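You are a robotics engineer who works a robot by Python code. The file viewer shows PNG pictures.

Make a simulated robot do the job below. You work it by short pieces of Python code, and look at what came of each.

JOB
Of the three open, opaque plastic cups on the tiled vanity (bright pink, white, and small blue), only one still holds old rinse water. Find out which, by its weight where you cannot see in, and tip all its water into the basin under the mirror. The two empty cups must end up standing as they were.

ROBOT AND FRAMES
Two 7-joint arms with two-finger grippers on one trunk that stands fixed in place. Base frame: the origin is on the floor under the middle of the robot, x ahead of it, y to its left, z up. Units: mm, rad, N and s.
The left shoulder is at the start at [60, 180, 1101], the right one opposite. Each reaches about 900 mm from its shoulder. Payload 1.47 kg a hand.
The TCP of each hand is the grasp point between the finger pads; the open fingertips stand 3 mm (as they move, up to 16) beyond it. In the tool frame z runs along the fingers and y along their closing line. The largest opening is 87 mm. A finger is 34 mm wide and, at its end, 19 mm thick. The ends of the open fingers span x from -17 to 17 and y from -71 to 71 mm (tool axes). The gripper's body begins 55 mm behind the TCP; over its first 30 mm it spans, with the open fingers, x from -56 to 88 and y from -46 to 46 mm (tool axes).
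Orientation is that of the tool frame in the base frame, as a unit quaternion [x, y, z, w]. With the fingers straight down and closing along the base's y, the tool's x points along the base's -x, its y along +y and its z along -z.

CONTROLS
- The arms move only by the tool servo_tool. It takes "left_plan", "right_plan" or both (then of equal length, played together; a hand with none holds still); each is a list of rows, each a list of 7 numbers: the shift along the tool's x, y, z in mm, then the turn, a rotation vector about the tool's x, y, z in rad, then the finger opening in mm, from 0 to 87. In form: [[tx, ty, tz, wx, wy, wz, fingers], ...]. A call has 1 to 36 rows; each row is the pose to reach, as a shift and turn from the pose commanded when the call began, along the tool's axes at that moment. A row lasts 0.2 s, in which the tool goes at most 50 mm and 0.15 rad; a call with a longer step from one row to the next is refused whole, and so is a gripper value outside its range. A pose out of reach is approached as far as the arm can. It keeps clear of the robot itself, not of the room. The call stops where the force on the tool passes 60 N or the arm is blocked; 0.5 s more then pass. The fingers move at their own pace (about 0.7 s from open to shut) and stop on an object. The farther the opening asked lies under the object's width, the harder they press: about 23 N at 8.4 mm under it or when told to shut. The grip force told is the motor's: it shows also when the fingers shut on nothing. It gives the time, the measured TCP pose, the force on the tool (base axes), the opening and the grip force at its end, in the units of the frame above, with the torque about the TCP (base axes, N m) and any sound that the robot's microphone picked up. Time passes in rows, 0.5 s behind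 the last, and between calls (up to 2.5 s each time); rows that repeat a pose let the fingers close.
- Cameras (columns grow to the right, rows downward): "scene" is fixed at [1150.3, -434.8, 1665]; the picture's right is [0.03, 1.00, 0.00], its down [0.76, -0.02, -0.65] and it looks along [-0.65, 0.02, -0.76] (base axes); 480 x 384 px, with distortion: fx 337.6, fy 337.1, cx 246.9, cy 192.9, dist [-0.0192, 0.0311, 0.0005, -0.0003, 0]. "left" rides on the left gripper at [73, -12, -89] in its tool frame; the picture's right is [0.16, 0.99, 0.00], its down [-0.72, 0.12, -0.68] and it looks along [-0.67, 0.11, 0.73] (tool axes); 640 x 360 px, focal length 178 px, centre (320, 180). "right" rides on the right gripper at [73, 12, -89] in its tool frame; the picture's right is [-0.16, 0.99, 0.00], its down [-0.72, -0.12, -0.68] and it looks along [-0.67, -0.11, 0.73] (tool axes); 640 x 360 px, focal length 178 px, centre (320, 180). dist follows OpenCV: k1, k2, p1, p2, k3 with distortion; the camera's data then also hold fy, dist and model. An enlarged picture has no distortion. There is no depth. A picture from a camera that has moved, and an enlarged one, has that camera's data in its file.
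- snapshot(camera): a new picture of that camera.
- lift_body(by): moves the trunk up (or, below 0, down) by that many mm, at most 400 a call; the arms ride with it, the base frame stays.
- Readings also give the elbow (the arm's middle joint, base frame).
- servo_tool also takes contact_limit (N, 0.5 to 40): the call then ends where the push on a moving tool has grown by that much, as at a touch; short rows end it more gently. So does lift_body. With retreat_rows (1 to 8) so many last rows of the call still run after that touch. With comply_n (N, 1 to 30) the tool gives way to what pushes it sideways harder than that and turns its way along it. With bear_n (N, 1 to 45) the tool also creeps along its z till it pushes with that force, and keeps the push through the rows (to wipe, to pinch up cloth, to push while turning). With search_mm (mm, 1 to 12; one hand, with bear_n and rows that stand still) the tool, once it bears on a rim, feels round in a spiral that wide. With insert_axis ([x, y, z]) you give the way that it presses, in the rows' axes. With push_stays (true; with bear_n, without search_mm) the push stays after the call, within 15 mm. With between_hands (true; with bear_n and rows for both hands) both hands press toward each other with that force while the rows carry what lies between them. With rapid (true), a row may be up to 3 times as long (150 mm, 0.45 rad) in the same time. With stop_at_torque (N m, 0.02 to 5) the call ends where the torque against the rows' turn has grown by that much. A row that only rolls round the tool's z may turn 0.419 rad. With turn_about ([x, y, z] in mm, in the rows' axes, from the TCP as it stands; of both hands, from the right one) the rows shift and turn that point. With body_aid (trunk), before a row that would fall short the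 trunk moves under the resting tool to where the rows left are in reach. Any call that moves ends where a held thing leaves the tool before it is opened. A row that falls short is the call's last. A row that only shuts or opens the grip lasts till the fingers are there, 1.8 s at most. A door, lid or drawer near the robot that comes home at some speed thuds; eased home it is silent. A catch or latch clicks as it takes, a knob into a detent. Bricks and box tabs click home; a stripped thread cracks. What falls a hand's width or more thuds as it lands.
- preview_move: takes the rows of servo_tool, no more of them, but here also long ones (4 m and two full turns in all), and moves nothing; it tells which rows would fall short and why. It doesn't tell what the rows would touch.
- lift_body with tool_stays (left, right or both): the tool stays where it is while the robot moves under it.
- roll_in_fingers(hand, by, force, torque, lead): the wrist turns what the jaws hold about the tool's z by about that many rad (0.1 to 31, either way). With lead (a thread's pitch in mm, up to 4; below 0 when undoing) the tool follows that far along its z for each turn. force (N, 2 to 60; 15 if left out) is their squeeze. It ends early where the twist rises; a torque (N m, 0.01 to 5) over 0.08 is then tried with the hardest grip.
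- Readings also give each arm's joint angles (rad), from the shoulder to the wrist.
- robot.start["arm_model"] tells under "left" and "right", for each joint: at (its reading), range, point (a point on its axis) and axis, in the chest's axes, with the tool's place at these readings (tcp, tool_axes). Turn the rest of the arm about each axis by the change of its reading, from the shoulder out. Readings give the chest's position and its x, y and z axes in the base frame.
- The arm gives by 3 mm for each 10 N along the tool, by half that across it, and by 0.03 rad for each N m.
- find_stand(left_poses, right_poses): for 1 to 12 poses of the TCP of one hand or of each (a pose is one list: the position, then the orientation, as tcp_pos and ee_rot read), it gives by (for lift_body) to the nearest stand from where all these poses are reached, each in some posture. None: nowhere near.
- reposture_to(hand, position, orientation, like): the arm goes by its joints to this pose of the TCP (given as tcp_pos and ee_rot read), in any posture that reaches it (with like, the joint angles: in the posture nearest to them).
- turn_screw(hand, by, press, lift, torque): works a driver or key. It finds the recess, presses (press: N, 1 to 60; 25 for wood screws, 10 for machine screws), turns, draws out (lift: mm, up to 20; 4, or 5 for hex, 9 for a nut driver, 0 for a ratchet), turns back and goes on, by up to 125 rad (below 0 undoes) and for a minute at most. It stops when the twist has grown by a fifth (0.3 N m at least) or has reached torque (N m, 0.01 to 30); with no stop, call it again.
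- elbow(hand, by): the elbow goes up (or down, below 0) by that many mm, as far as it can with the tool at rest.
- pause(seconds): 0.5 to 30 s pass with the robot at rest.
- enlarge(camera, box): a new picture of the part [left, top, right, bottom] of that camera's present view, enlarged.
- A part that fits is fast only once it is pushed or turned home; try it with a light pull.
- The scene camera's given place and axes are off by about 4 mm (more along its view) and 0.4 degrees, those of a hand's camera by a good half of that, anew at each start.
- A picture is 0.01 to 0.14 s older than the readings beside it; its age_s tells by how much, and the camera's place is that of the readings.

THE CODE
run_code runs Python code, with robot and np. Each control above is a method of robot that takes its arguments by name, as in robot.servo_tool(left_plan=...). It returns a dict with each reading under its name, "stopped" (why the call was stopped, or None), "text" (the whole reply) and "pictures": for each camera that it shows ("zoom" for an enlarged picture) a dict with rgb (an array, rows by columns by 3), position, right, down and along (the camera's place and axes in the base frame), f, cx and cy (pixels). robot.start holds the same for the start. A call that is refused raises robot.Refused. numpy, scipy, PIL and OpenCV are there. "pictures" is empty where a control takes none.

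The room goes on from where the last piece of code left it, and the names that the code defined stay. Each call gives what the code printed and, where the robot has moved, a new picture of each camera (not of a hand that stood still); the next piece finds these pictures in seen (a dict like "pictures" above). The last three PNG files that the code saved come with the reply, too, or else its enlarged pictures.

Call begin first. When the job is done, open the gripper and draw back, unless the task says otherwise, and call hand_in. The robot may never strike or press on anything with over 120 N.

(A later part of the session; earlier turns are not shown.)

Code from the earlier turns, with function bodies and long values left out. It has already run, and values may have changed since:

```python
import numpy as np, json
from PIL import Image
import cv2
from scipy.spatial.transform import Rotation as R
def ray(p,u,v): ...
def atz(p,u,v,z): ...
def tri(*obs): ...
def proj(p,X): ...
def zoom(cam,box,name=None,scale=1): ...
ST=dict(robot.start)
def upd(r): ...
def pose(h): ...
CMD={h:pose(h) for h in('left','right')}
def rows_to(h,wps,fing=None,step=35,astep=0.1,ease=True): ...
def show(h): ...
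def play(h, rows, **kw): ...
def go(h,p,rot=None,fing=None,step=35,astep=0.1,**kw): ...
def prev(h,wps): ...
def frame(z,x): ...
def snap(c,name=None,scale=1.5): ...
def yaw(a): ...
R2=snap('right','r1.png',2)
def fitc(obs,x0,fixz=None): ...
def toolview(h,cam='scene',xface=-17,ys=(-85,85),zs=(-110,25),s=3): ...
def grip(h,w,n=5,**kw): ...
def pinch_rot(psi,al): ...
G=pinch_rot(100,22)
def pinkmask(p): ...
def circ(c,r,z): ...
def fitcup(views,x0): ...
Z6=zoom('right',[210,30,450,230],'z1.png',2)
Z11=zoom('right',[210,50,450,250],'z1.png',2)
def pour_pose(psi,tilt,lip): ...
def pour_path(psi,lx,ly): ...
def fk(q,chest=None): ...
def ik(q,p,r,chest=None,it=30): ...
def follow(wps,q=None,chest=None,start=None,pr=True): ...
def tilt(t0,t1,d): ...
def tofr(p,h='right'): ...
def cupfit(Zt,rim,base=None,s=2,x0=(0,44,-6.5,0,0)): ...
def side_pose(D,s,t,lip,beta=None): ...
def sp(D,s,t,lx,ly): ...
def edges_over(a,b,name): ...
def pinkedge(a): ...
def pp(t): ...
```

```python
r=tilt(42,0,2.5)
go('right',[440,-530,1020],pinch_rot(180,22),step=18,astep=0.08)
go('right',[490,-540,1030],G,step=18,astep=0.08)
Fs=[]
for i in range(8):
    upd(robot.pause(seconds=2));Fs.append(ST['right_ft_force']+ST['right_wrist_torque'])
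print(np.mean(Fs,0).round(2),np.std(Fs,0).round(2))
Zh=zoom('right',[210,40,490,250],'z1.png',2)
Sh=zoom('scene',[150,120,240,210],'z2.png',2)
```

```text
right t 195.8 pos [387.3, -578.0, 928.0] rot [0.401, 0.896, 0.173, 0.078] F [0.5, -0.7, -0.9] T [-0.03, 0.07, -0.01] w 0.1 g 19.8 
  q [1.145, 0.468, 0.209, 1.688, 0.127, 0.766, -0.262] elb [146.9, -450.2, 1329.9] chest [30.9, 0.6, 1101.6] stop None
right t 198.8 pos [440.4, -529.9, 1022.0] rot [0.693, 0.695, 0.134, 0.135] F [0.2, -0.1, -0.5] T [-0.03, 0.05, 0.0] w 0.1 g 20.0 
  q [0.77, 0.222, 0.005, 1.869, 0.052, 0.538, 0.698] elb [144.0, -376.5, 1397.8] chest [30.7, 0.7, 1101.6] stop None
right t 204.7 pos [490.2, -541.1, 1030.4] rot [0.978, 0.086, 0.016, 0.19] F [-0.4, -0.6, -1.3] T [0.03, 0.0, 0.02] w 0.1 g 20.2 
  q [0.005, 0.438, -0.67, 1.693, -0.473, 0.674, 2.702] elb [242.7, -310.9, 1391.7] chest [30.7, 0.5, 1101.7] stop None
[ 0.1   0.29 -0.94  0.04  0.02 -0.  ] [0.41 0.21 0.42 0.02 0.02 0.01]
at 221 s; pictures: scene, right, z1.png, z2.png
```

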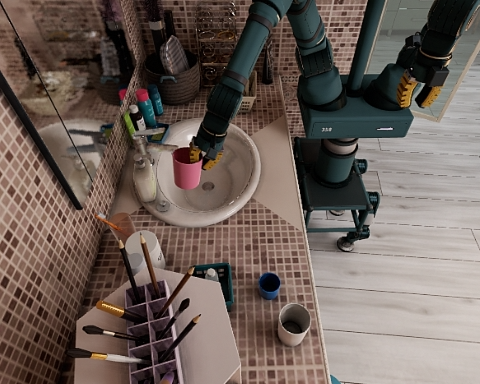

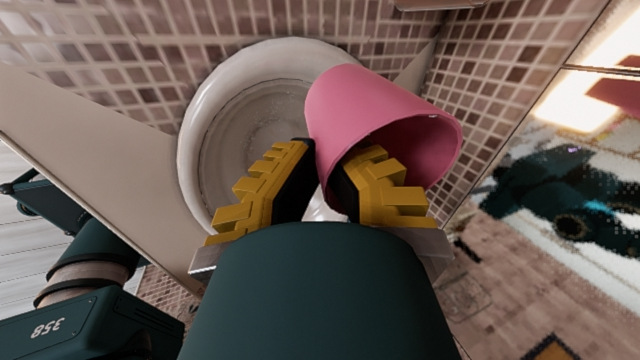

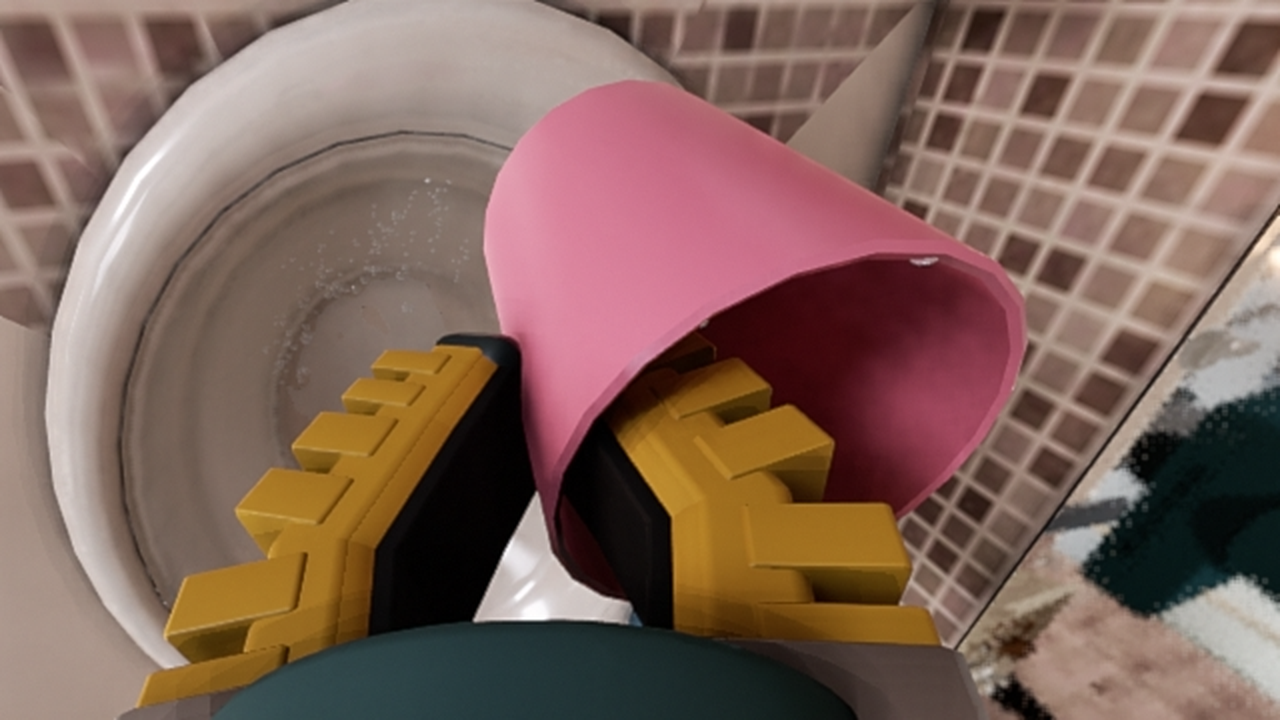

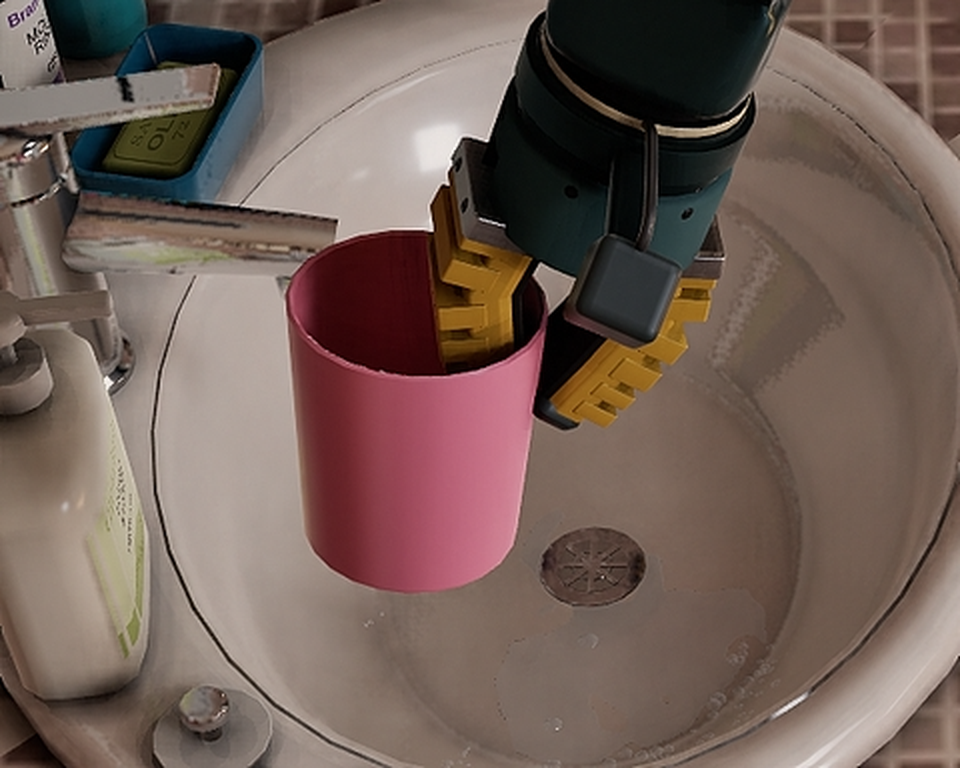

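```python
res=cupfit(tofr(Zh),[(552,500),(566,445),(610,380),(700,305),(790,260),(880,238),(950,240),(1000,265),(1026,305),(1022,365),(995,420),(955,475),(905,515),(555,550),(580,580)],[(484,240),(495,175),(530,125),(580,92),(625,80)])
print(res,pose('right')[1].apply(res[3]))
St=tofr(Sh)
res2=cupfit(St,[(286,300),(300,262),(340,238),(400,230),(548,310),(535,345),(490,372),(420,385),(350,372),(305,340)],[(305,535),(330,568),(380,588),(430,592),(480,577),(512,548)],x0=(*res[0],*np.radians(res[1])))
print(res2,pose('right')[1].apply(res2[3]))
print('organiser',atz(R2,965/2,88/2,811).round(),atz(R2,1035/2,190/2,811).round(),'basket',atz(R2,845/2,35/2,811).round())
```

```text
(array([ -1.4,  41.9, -14. ]), array([-9.6,  6.4]), np.float64(3.2), array([-0.10692874,  0.21523644, -0.97069023])) [-0.13239605  0.14261403  0.98088354]
(array([-15.1,  36.3,  -3.1]), array([-9.6,  4.4]), np.float64(3.7), array([-0.07260256,  0.21564031, -0.97377006])) [-0.09873874  0.14942855  0.98383015]
organiser [ 859. -612.  811.] [ 973. -720.  811.] basket [ 742. -558.  811.]
at 221 s; pictures: none, as the robot has not moved
```

```python
upt=np.array([-0.095,0.215,-0.972]);upt/=np.linalg.norm(upt);rct=np.array([-4,42,-13.5]);bt=rct-94*upt
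uw=G.apply(upt);ax=np.cross(uw,[0,0,1]);G2=R.from_rotvec(ax/np.linalg.norm(ax)*np.arccos(uw[2]))*G
B=np.array([605,-535,811.]);P2=B-G2.apply(bt);print(P2)
go('right',P2+[0,0,110],G2,step=18,astep=0.06)
go('right',P2+[0,0,15],G2,step=15)
Zi=zoom('right',[210,40,490,250],'z1.png',2)
Si=zoom('scene',[170,180,260,270],'z2.png',2)
```

```text
[ 599.92471988 -497.20029407  882.46838303]
right t 223.1 pos [600.8, -498.2, 992.2] rot [0.988, 0.094, -0.037, 0.114] F [-0.3, 0.2, -1.0] T [0.06, 0.01, 0.0] w 0.1 g 19.7 
  q [0.117, 0.77, -0.506, 1.204, -0.236, 1.023, 2.606] elb [334.8, -309.8, 1307.8] chest [30.7, 0.6, 1101.7] stop None
right t 225.5 pos [599.6, -497.9, 897.4] rot [0.988, 0.094, -0.037, 0.114] F [0.2, 0.0, -0.1] T [0.03, 0.03, -0.04] w 0.1 g 20.1 
  q [0.188, 0.899, -0.469, 1.234, -0.246, 0.857, 2.651] elb [358.2, -317.9, 1262.9] chest [30.7, -0.3, 1100.4] stop None
at 225 s; pictures: scene, right, z1.png, z2.png
```

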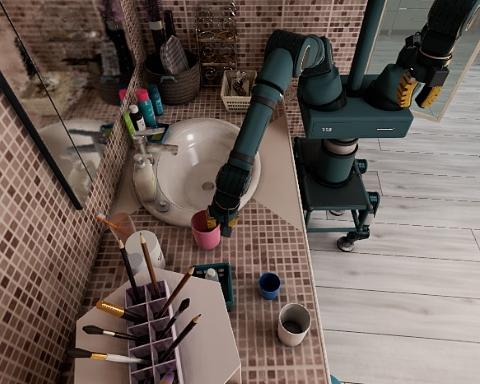

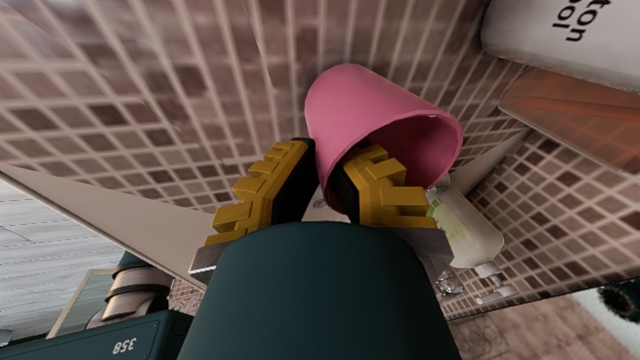

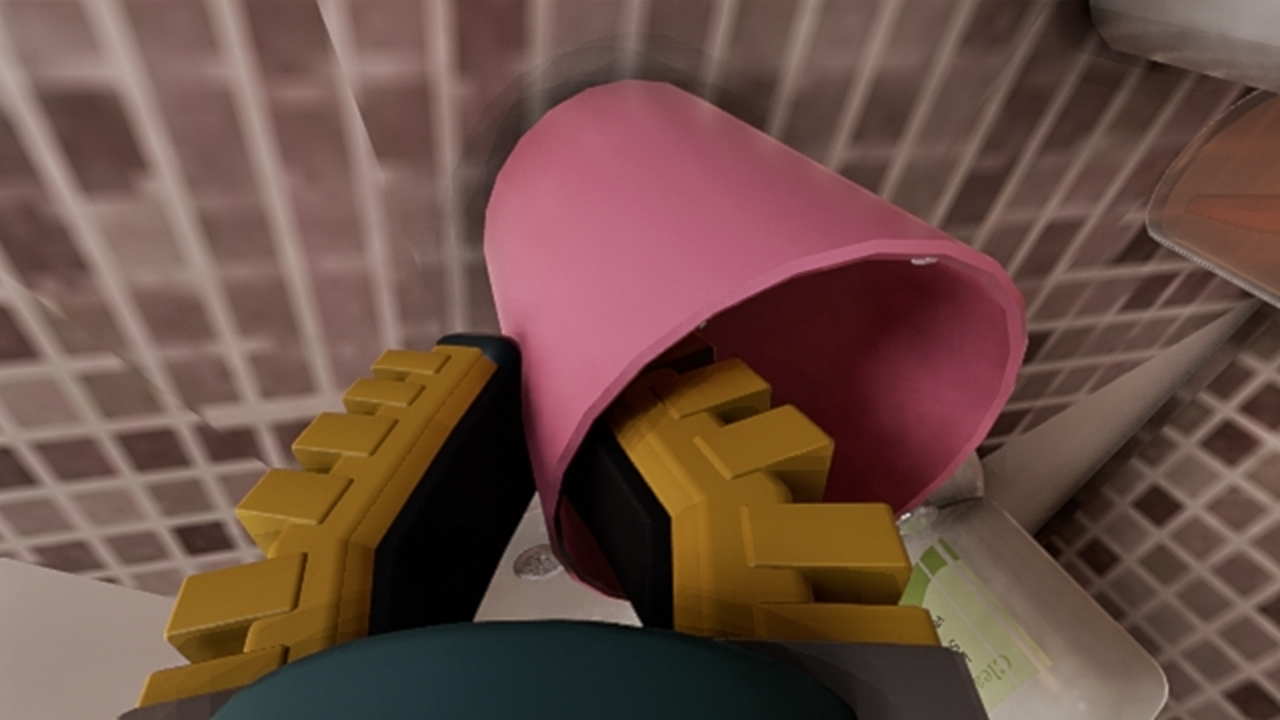

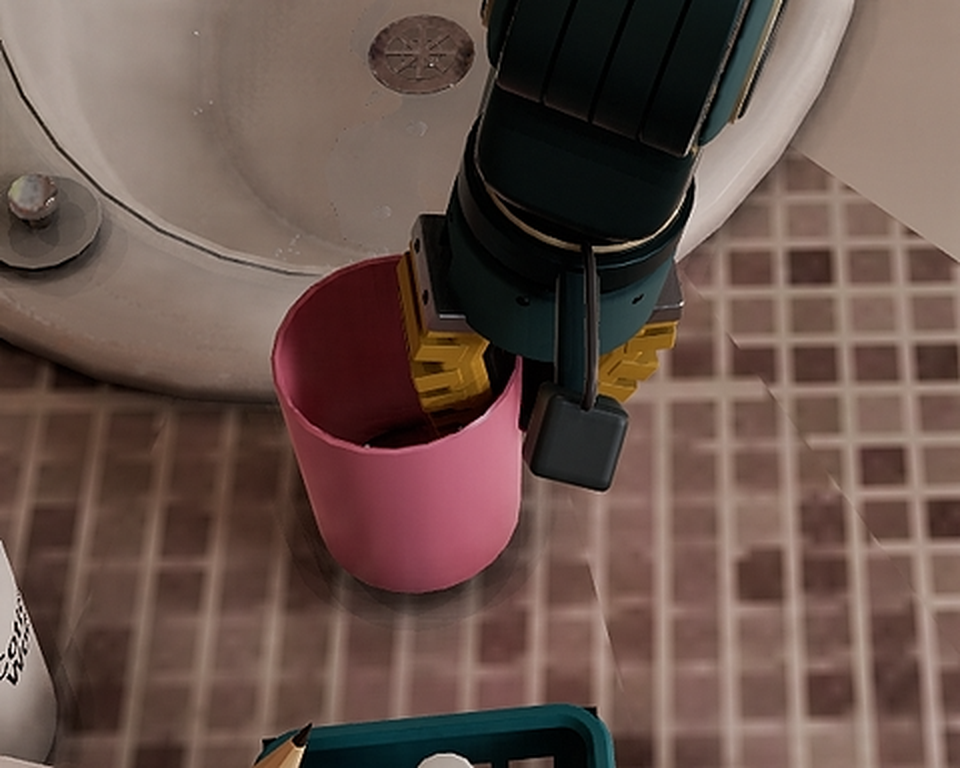

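```python
r=play('right',rows_to('right',[(P2+[0,0,-6],G2)],step=1.2,ease=False),contact_limit=2.5);show('right');print(r['text'][:300])
Zi=zoom('right',[210,40,490,250],'z1.png',2)
Si=zoom('scene',[170,180,260,270],'z2.png',2)
```

```text
STOPPED stopped in row 15 (right hand): the force on the tool changed by as much as was asked; the commanded pose now lies on the row's line, as far along as the tool got
right t 229.0 pos [600.4, -497.3, 884.8] rot [0.988, 0.094, -0.037, 0.115] F [1.8, 0.3, 1.1] T [0.03, 0.04, 0.02] w 0.1 g 20.1 
  q [0.195, 0.923, -0.469, 1.23, -0.239, 0.838, 2.653] elb [361.9, -317.8, 1256.3] chest [30.6, -0.1, 1100.4] stop stopped in row 15 (right hand): the force on the tool changed by as much as was asked; the commanded pose now lies on the row's line, as far along as the tool got
time_s: 229.0
left_tcp_pos: [464.8, -19.3, 1202.7]
left_ee_rot: [0.0, 1.0, 0.0, 0.0]
left_ft_force: [0.4, -0.3, 0.1]
left_wrist_torque: [0.0, -0.01, 0.0]
left_width: 21.7
left_gripper_force: 4.5
left_joint angles: [-0.637, 0.403, -0.026, 1.614, -0.283, 1.34, 0.707]
left_elbow: [204.7, 192.3, 1438.0]
at 229 s; pictures: scene, right, z1.png, z2.png
```

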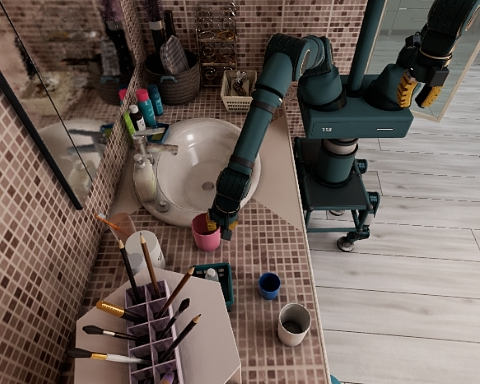

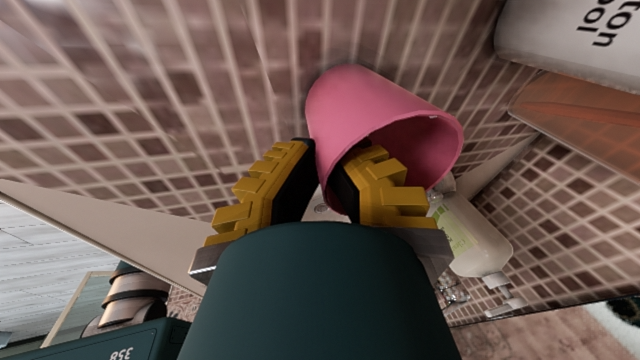

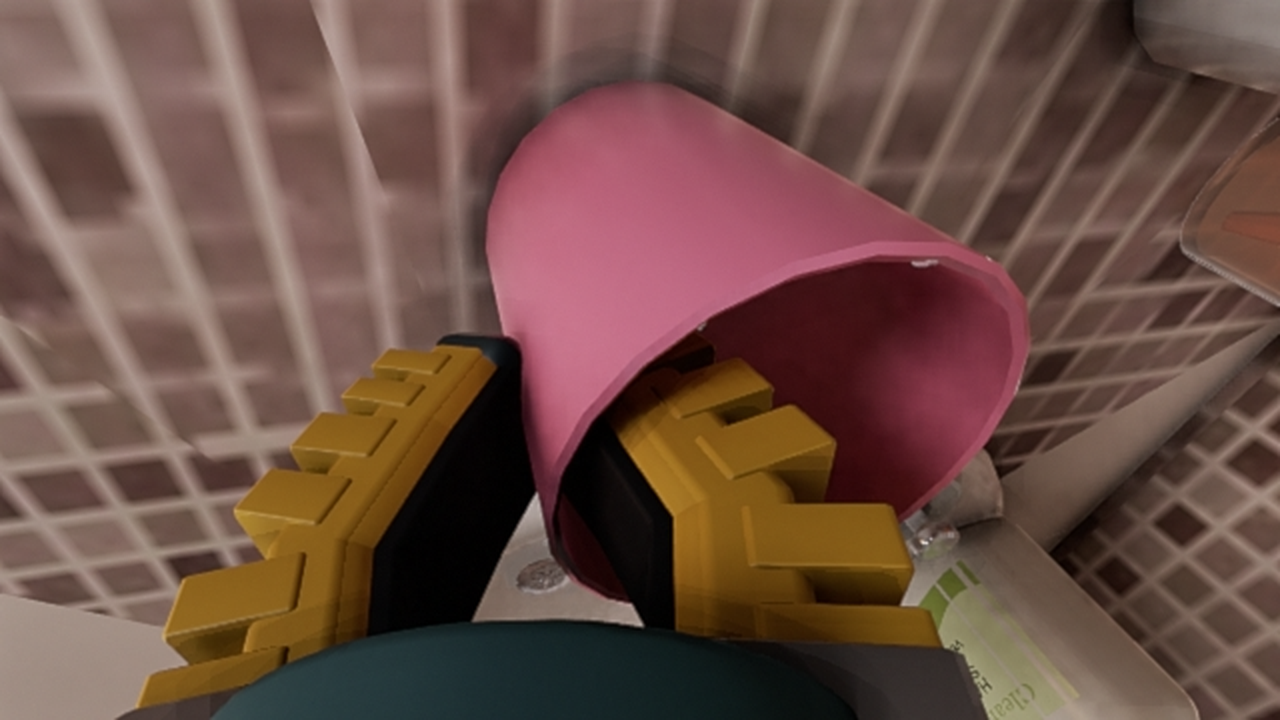

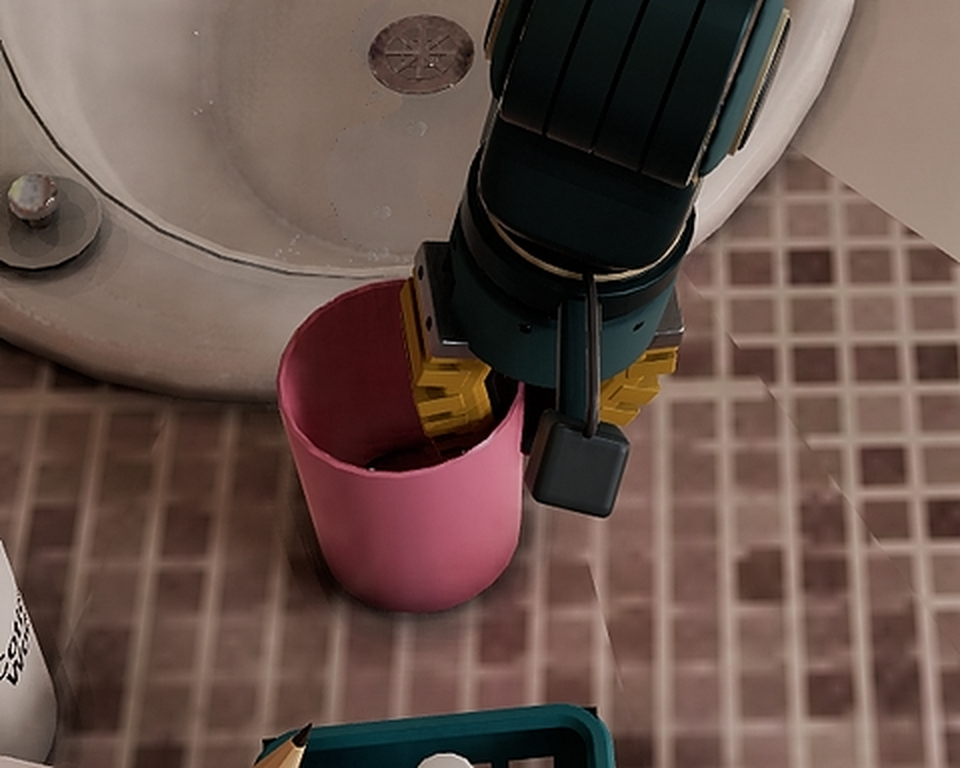

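```python
for w in (6,12,20,34): grip('right',w,3)
show('right')
go('right',CMD['right'][0]+[0,0,60],step=8)
Zj=zoom('right',[200,20,480,220])
go('right',[575,-545,1000],pinch_rot(100,8),step=15)
Zk=zoom('right',[220,0,440,150],'z1.png',2)
Sk=zoom('scene',[170,180,260,270],'z2.png',2)
```

```text
right t 232.8 pos [600.4, -497.3, 884.9] rot [0.988, 0.094, -0.037, 0.114] F [0.3, -1.1, 0.1] T [0.05, 0.03, 0.01] w 35.7 g 4.4 
  q [0.195, 0.923, -0.469, 1.229, -0.239, 0.838, 2.651] elb [361.9, -317.8, 1256.3] chest [30.6, -0.2, 1100.4] stop None
right t 235.5 pos [600.9, -498.0, 943.7] rot [0.988, 0.094, -0.037, 0.114] F [0.3, 0.9, -0.3] T [0.01, -0.02, 0.03] w 35.7 g 4.2 
  q [0.154, 0.833, -0.487, 1.229, -0.239, 0.932, 2.627] elb [343.6, -317.5, 1288.6] chest [30.6, -0.2, 1100.4] stop None
right t 237.3 pos [575.0, -546.1, 999.3] rot [0.994, 0.089, 0.006, 0.067] F [0.0, 1.4, -0.3] T [-0.01, -0.01, -0.01] w 35.7 g 4.4 
  q [0.279, 0.698, -0.421, 1.201, -0.141, 0.998, 2.447] elb [304.5, -350.5, 1311.6] chest [30.5, -0.1, 1100.4] stop None
at 237 s; pictures: scene, right, z1.png, z2.png
```

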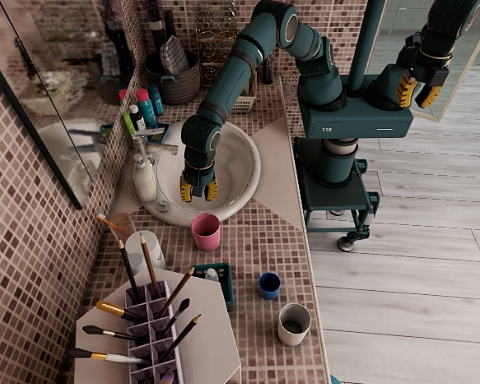

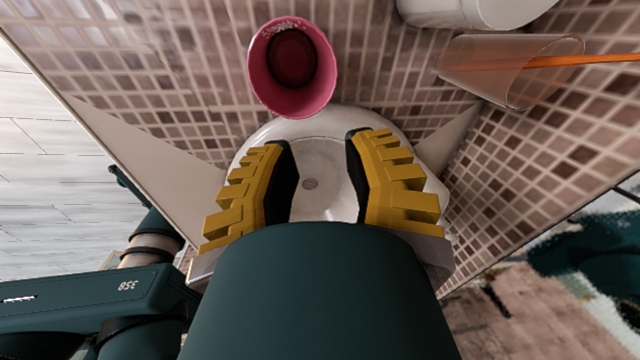

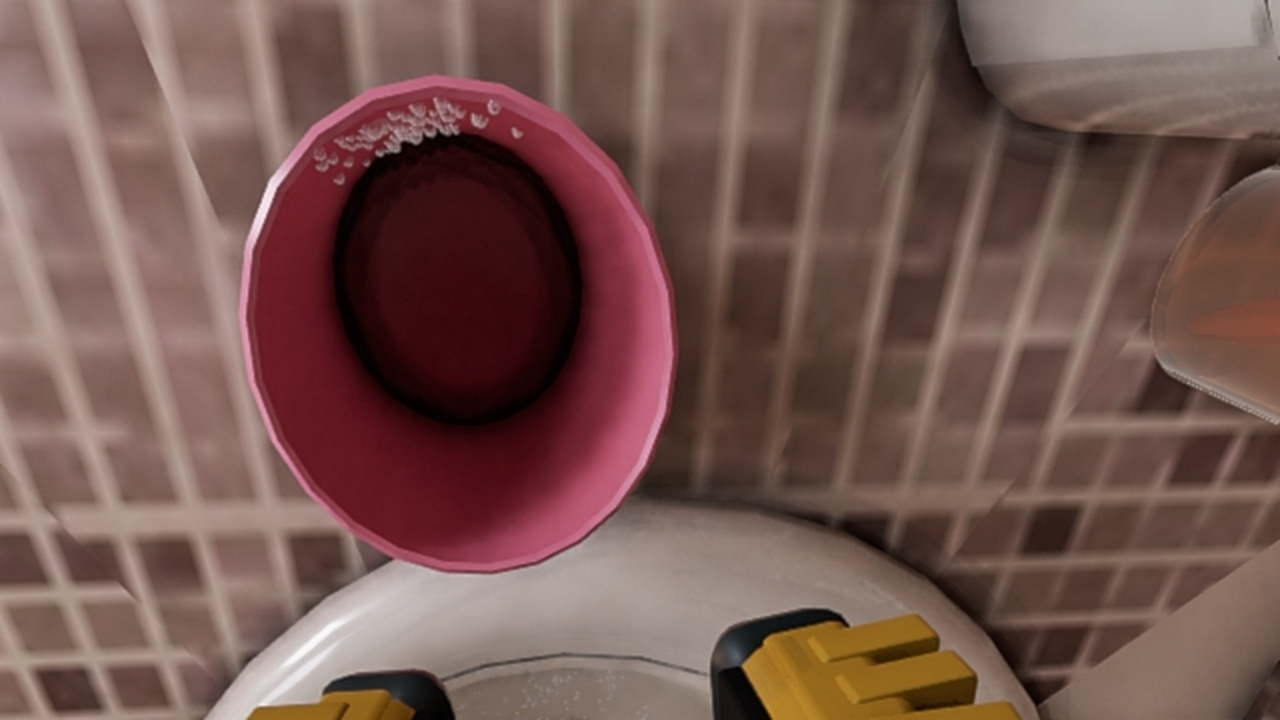

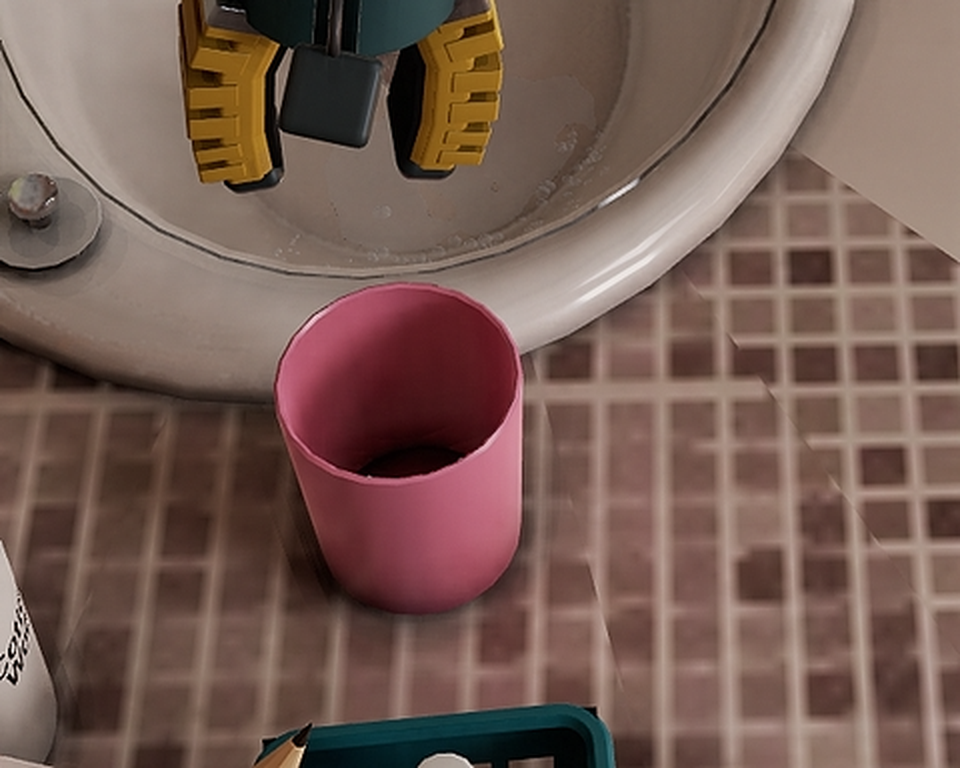

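```python
x,e=fitc([(Zk,2,[(240,310),(255,220),(305,132),(370,90),(435,74),(510,85),(600,145),(660,245),(678,345),(660,435),(615,515),(545,565),(490,574),(390,558),(315,505),(260,415)])],[605,-535,907,40],fixz=907);print(x,e)
print(fitcup([Zj,Zk],[605,-535,905,40,811,34]))
C1=x[:2]
P3=np.array([C1[0]+534.3-538.9,C1[1]-752+789.6,883]);print(P3)
go('right',P3+[0,0,75],G,step=15)
go('right',P3+[0,0,33],G,step=8)
Z6b=zoom('right',[210,30,450,230],'z1.png',2)
im=Z6b['rgb'].copy();cv2.polylines(im,[pinkmask(Z6).astype(np.int32)],True,(0,255,0),1);Image.fromarray(im).resize((1280,720),Image.LANCZOS).save('z1.png')
```

```text
[ 610.  -536.4  897.5   40.2] 0.6
(array([ 609.5, -536.8,  902.7,   40.9,  806.5,   34.8]), np.float64(5.1))
[ 605.4 -498.8  883. ]
right t 239.2 pos [606.0, -499.6, 956.5] rot [0.979, 0.087, 0.015, 0.185] F [0.0, -0.7, -0.4] T [0.03, 0.0, 0.01] w 35.7 g 4.3 
  q [0.04, 0.791, -0.599, 1.365, -0.316, 0.726, 2.744] elb [339.4, -292.8, 1311.6] chest [30.6, -0.2, 1100.4] stop None
right t 241.3 pos [607.5, -499.3, 916.6] rot [0.979, 0.087, 0.016, 0.185] F [0.2, -0.1, -0.1] T [-0.03, 0.02, -0.01] w 35.7 g 4.4 
  q [0.077, 0.853, -0.578, 1.37, -0.326, 0.654, 2.779] elb [353.5, -293.4, 1289.6] chest [30.6, -0.2, 1100.7] stop None
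at 241 s; pictures: scene, right, z1.png
```

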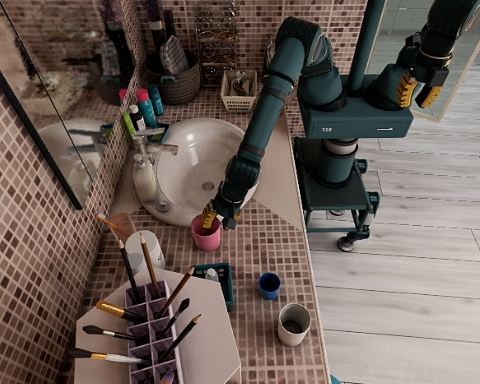

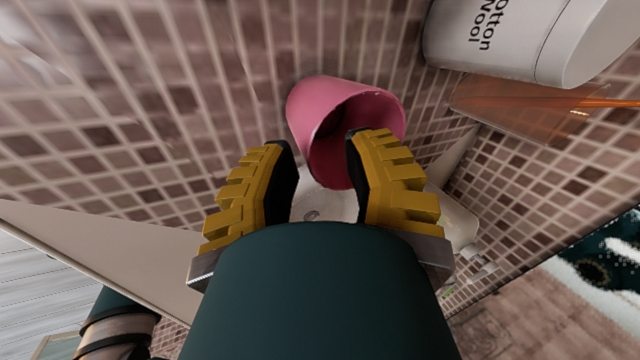

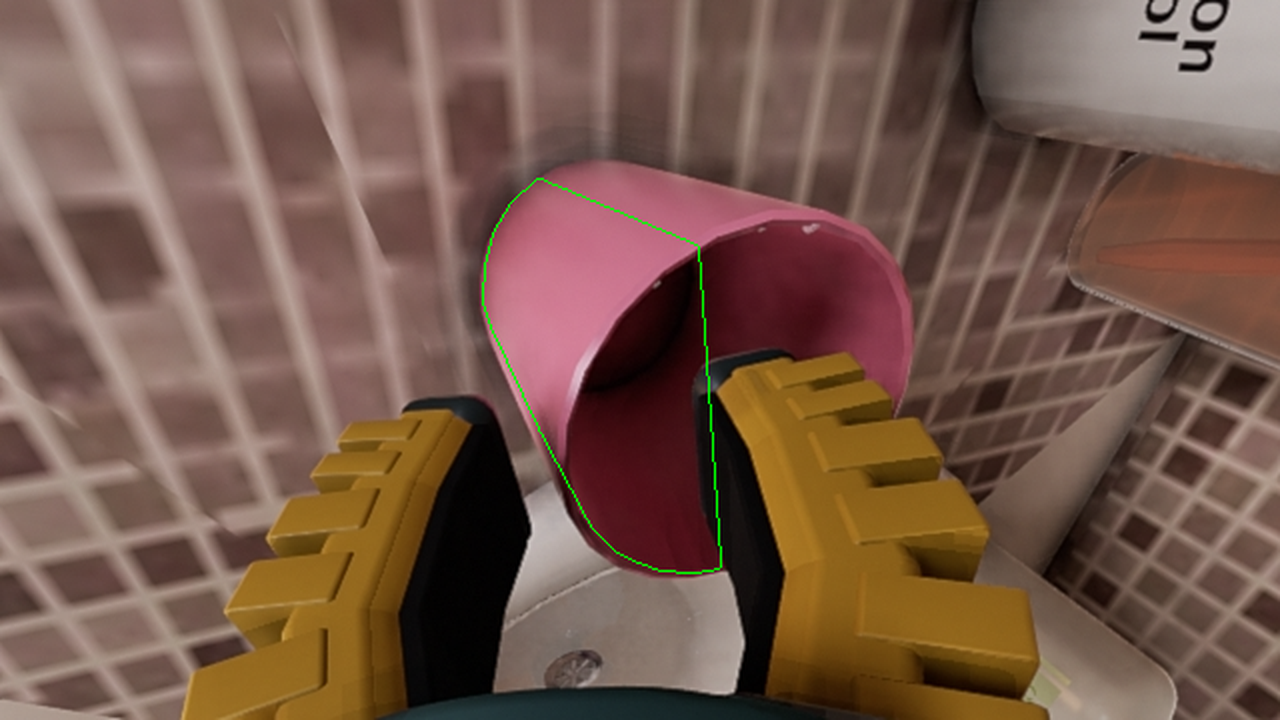

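```python
P3=P3+[-2,1.5,0]
go('right',P3,G,step=6,contact_limit=3)
for w in (24,15,9,4,0): grip('right',w,4)
show('right');P3m=pose('right')[0]
Zl=zoom('right',[210,50,450,250]);edges_over(Z11,Zl,'z1.png')
go('right',P3+[0,0,20],G,step=4)
upd(robot.pause(seconds=2))
Zm=zoom('right',[210,50,450,250]);edges_over(Zl,Zm,'z2.png')
```

```text
right t 243.4 pos [603.6, -497.8, 882.2] rot [0.979, 0.087, 0.016, 0.185] F [1.1, 0.2, 0.0] T [0.0, -0.02, 0.01] w 35.7 g 4.5 
  q [0.075, 0.92, -0.614, 1.381, -0.272, 0.586, 2.765] elb [364.5, -289.8, 1271.8] chest [30.2, -0.3, 1102.0] stop None
right t 250.2 pos [603.2, -498.6, 882.2] rot [0.979, 0.087, 0.016, 0.185] F [-0.3, -0.8, -0.1] T [0.05, 0.03, 0.03] w 0.0 g 19.8 
  q [0.077, 0.922, -0.613, 1.379, -0.271, 0.588, 2.765] elb [364.5, -289.8, 1271.8] chest [30.4, -0.3, 1102.0] stop None
right t 252.1 pos [604.3, -498.3, 902.1] rot [0.979, 0.087, 0.016, 0.185] F [-0.7, 0.2, -0.8] T [0.0, 0.01, -0.01] w 0.0 g 19.9 
  q [0.058, 0.887, -0.621, 1.384, -0.271, 0.618, 2.752] elb [358.1, -285.1, 1284.1] chest [30.3, -0.3, 1102.0] stop None
at 254 s; pictures: scene, right, z1.png, z2.png
```

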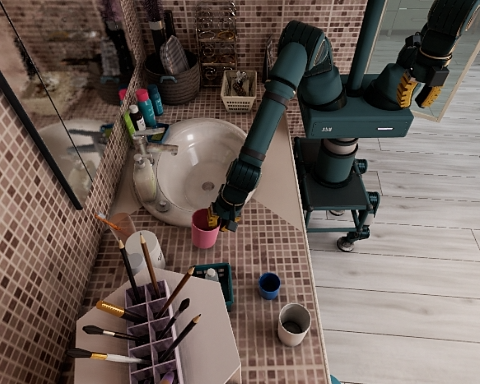

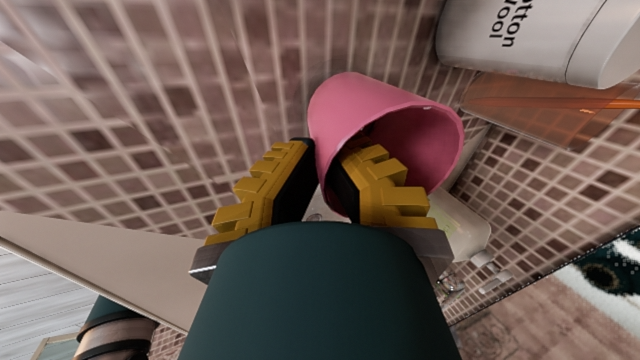

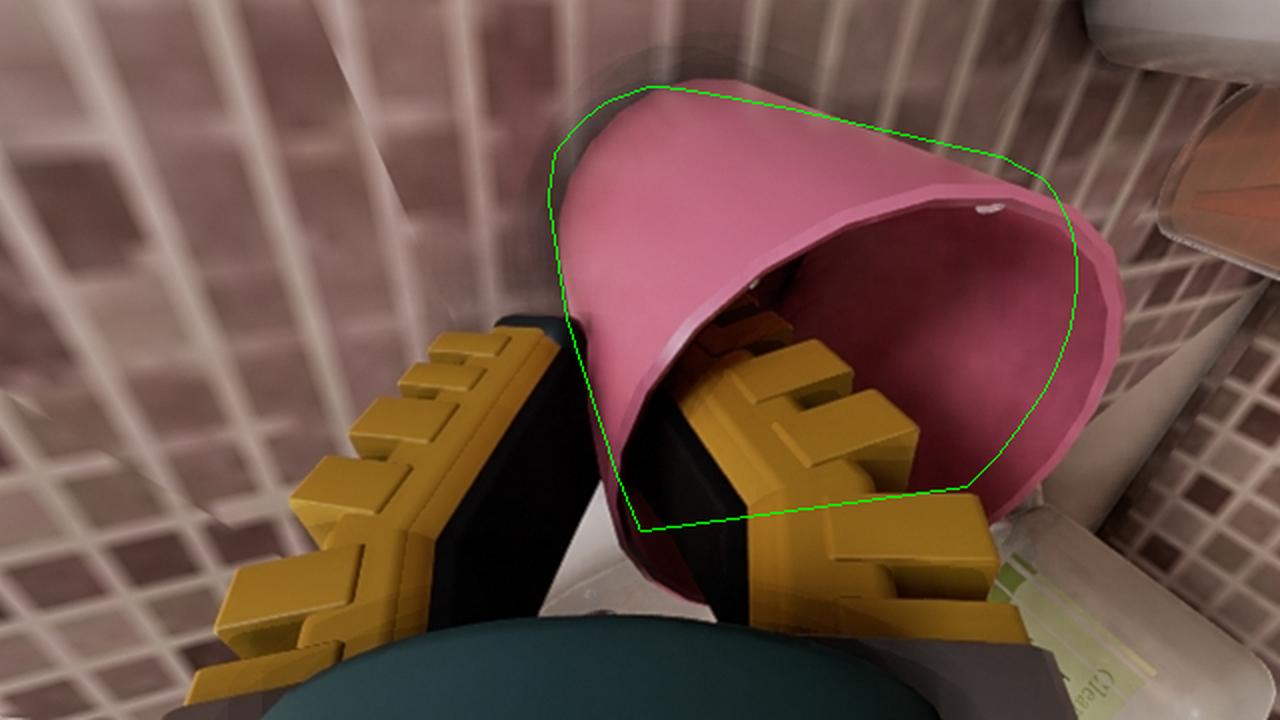

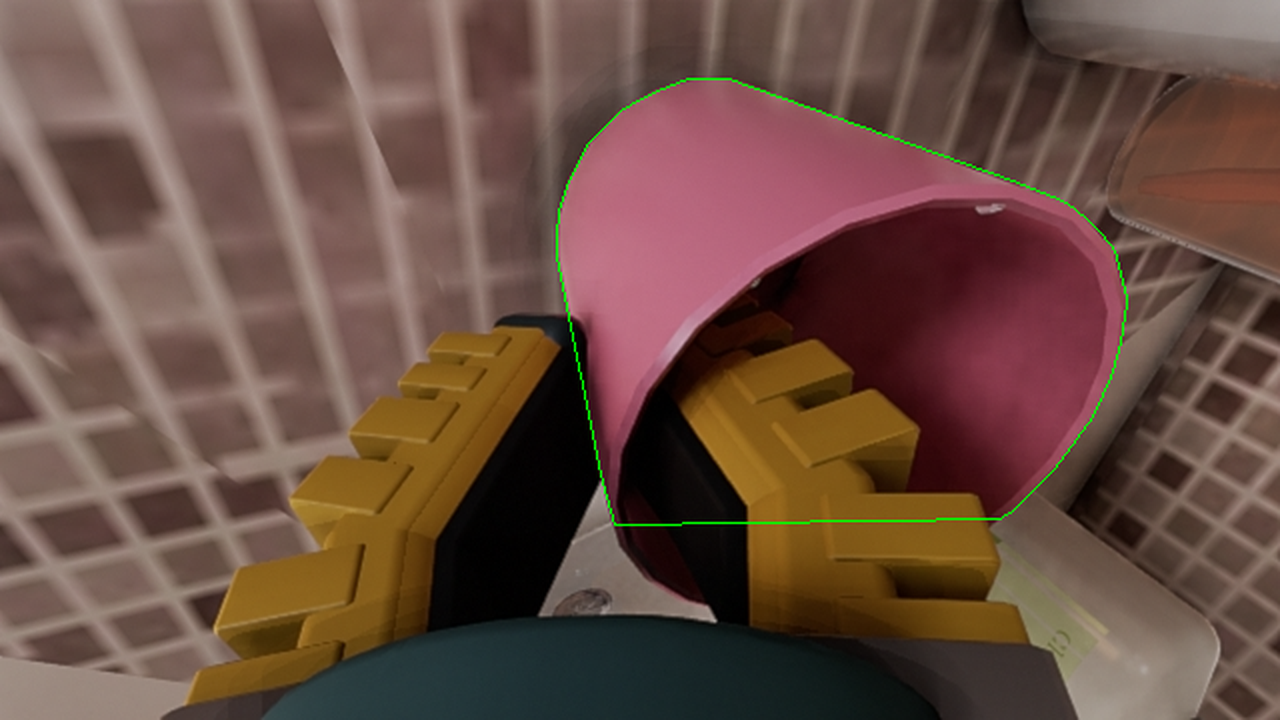

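```python
res=cupfit(tofr(Zm),[(610,480),(622,425),(680,340),(760,265),(850,210),(935,185),(1020,187),(1075,207),(1115,255),(1126,305),(1115,370),(1060,462),(1000,520),(620,548),(660,590)],[(557,240),(570,175),(620,113),(680,82),(715,78)])
print(res)
upt=res[3];rct=res[0]+[-3,0,0];bt=rct-94*upt
G3=pinch_rot(100,17);uw=G3.apply(upt);print('cup up',uw,np.degrees(np.arccos(uw[2])))
n=np.array([np.cos(np.radians(100)),np.sin(np.radians(100)),0]);e=n-uw*(n@uw);e/=np.linalg.norm(e)
edge=G3.apply(bt)+34*e
CT=np.array([537.5,-789,811.]);P4=CT+34*n-edge;print(P4,'rim centre',P4+G3.apply(rct),'base',P4+G3.apply(bt))
wp=[([560,-560,1030],G3),(P4+[-10,55,145],G3),(P4+[-10,25,95],G3),(P4+[-8,6,50],G3),(P4+[-2,0,15],G3),(P4+[0,0,-4],G3)]
print(prev('right',wp))
go('right',P3+[0,0,120],G,step=15)
go('right',*wp[0],step=18)
go('right',*wp[1],step=15)
Zn=zoom('right',[210,50,450,250]);edges_over(Zm,Zn,'z1.png')
a=zoom('scene',[80,120,200,240],'z2.png',2)
```

```text
(array([  0.9,  42.3, -15.8]), array([-10.3,   0.5]), np.float64(3.8), array([-0.00844933,  0.20361409, -0.97901477]))
cup up [-0.02421309  0.0886615   0.99576747] 5.273399868074478
[ 531.01908804 -744.87737644  880.23674162] rim centre [ 535.17319116 -780.52988395  907.71367988] base [ 537.44922161 -788.86406535  814.11153724]
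every row is in reach
right t 256.4 pos [603.6, -498.4, 1001.9] rot [0.978, 0.087, 0.015, 0.188] F [0.1, -1.2, -0.3] T [0.04, 0.01, -0.03] w 0.0 g 19.8 
  q [-0.028, 0.735, -0.663, 1.361, -0.276, 0.792, 2.698] elb [328.2, -278.7, 1334.8] chest [30.4, -0.4, 1102.0] stop None
right t 258.3 pos [560.4, -561.6, 1028.9] rot [0.985, 0.089, 0.012, 0.146] F [-1.0, 0.5, -0.7] T [0.03, 0.02, -0.01] w 0.0 g 19.8 
  q [0.134, 0.639, -0.604, 1.316, -0.199, 0.876, 2.485] elb [298.8, -324.2, 1339.4] chest [30.4, -0.3, 1102.0] stop None
right t 261.6 pos [522.4, -691.8, 1021.6] rot [0.985, 0.089, 0.011, 0.146] F [-0.4, 0.3, -0.2] T [0.05, -0.04, 0.0] w 0.0 g 19.9 
  q [0.461, 0.737, -0.527, 0.993, -0.068, 0.974, 2.201] elb [292.9, -393.5, 1288.3] chest [30.4, -0.3, 1102.0] stop None
at 262 s; pictures: scene, right, z1.png, z2.png
```

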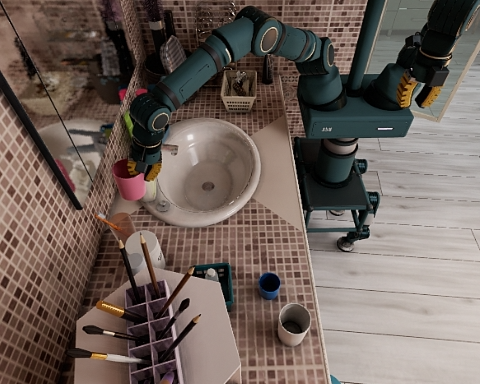

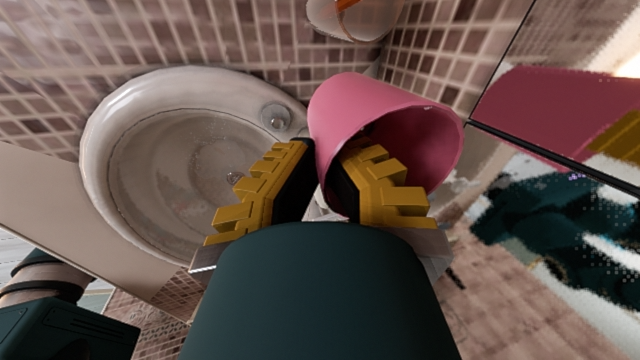

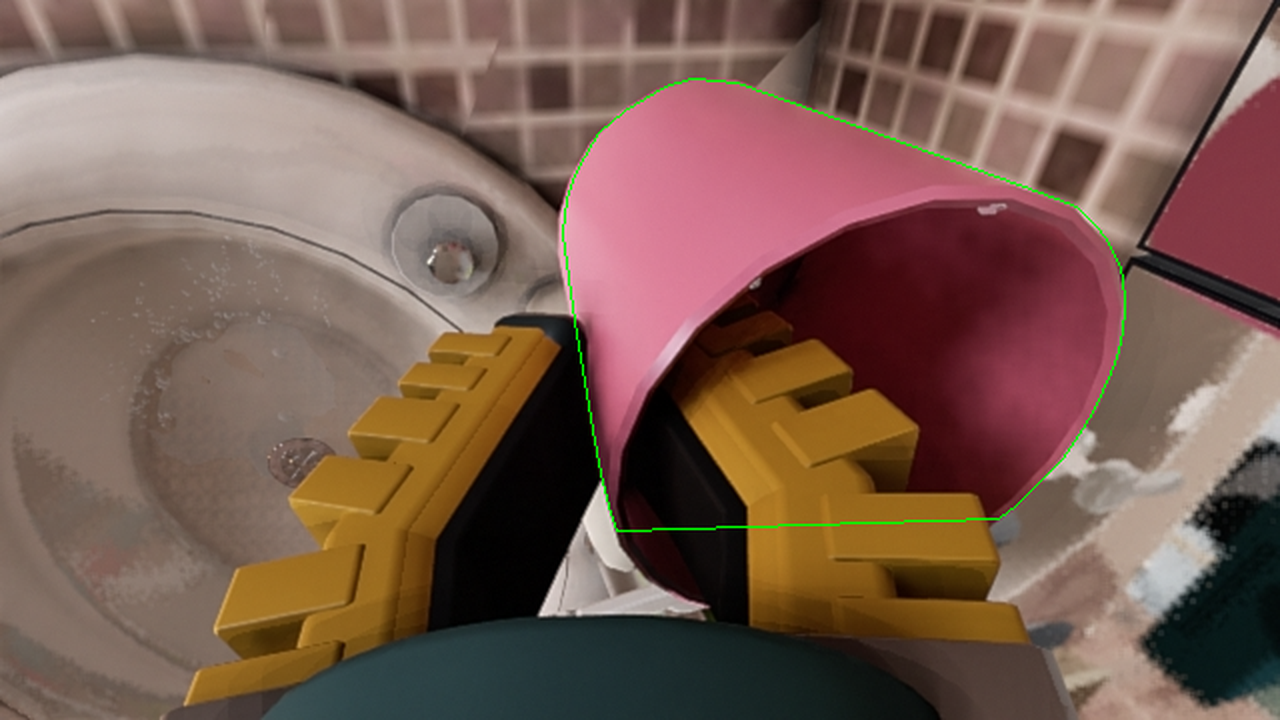

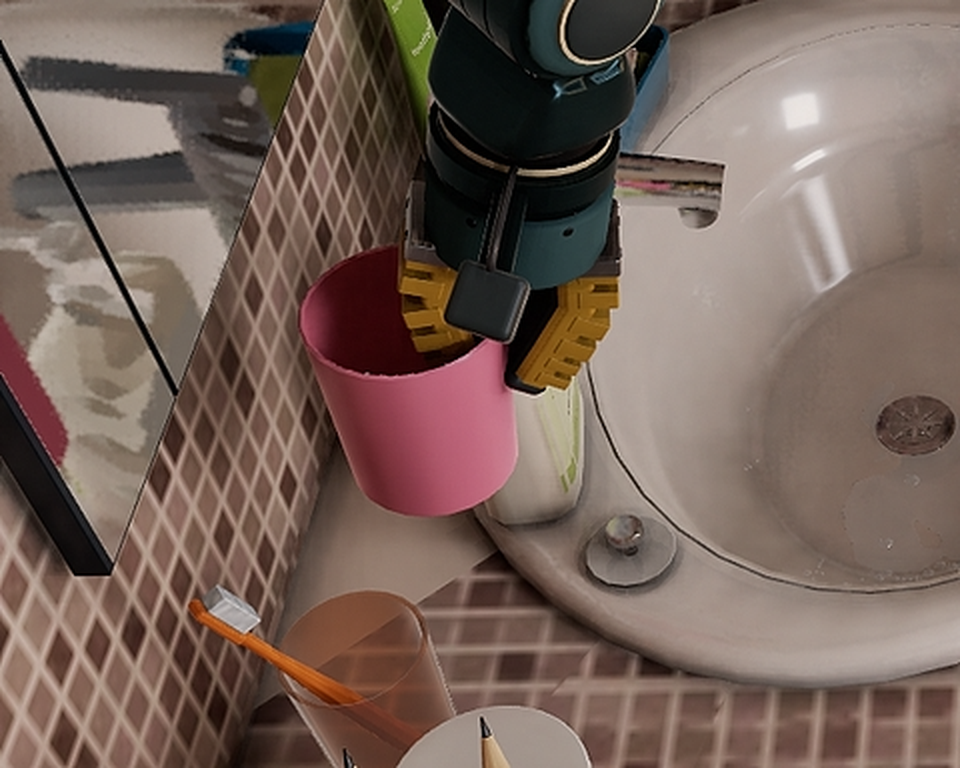

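```python
r=go('right',*wp[2],step=8,contact_limit=3)
if not r['stopped']: r=go('right',*wp[3],step=6,contact_limit=3)
if not r['stopped']: r=go('right',*wp[4],step=5,contact_limit=3)
Zn=zoom('right',[210,50,450,250]);edges_over(Zm,Zn,'z1.png')
a=zoom('scene',[90,165,170,245],'z2.png',2)
```

```text
right t 264.7 pos [522.1, -720.1, 972.8] rot [0.985, 0.089, 0.011, 0.146] F [-0.8, 1.0, -1.2] T [-0.01, -0.02, 0.0] w 0.0 g 20.3 
  q [0.562, 0.857, -0.499, 0.874, -0.023, 0.953, 2.159] elb [301.5, -415.1, 1244.4] chest [30.3, -0.3, 1102.0] stop None
right t 267.7 pos [523.2, -740.8, 927.0] rot [0.985, 0.089, 0.011, 0.145] F [-0.2, 0.4, -0.7] T [0.07, 0.03, 0.03] w 0.0 g 19.8 
  q [0.637, 0.974, -0.476, 0.745, 0.007, 0.949, 2.14] elb [306.2, -435.1, 1195.0] chest [30.4, -0.5, 1102.0] stop None
right t 270.3 pos [529.4, -744.8, 892.9] rot [0.985, 0.089, 0.011, 0.146] F [0.7, -0.6, -1.1] T [0.04, 0.02, 0.03] w 0.0 g 19.8 
  q [0.674, 1.068, -0.468, 0.644, 0.021, 0.953, 2.145] elb [310.2, -437.7, 1161.4] chest [30.3, -0.3, 1102.0] stop None
at 270 s; pictures: scene, right, z1.png, z2.png
```

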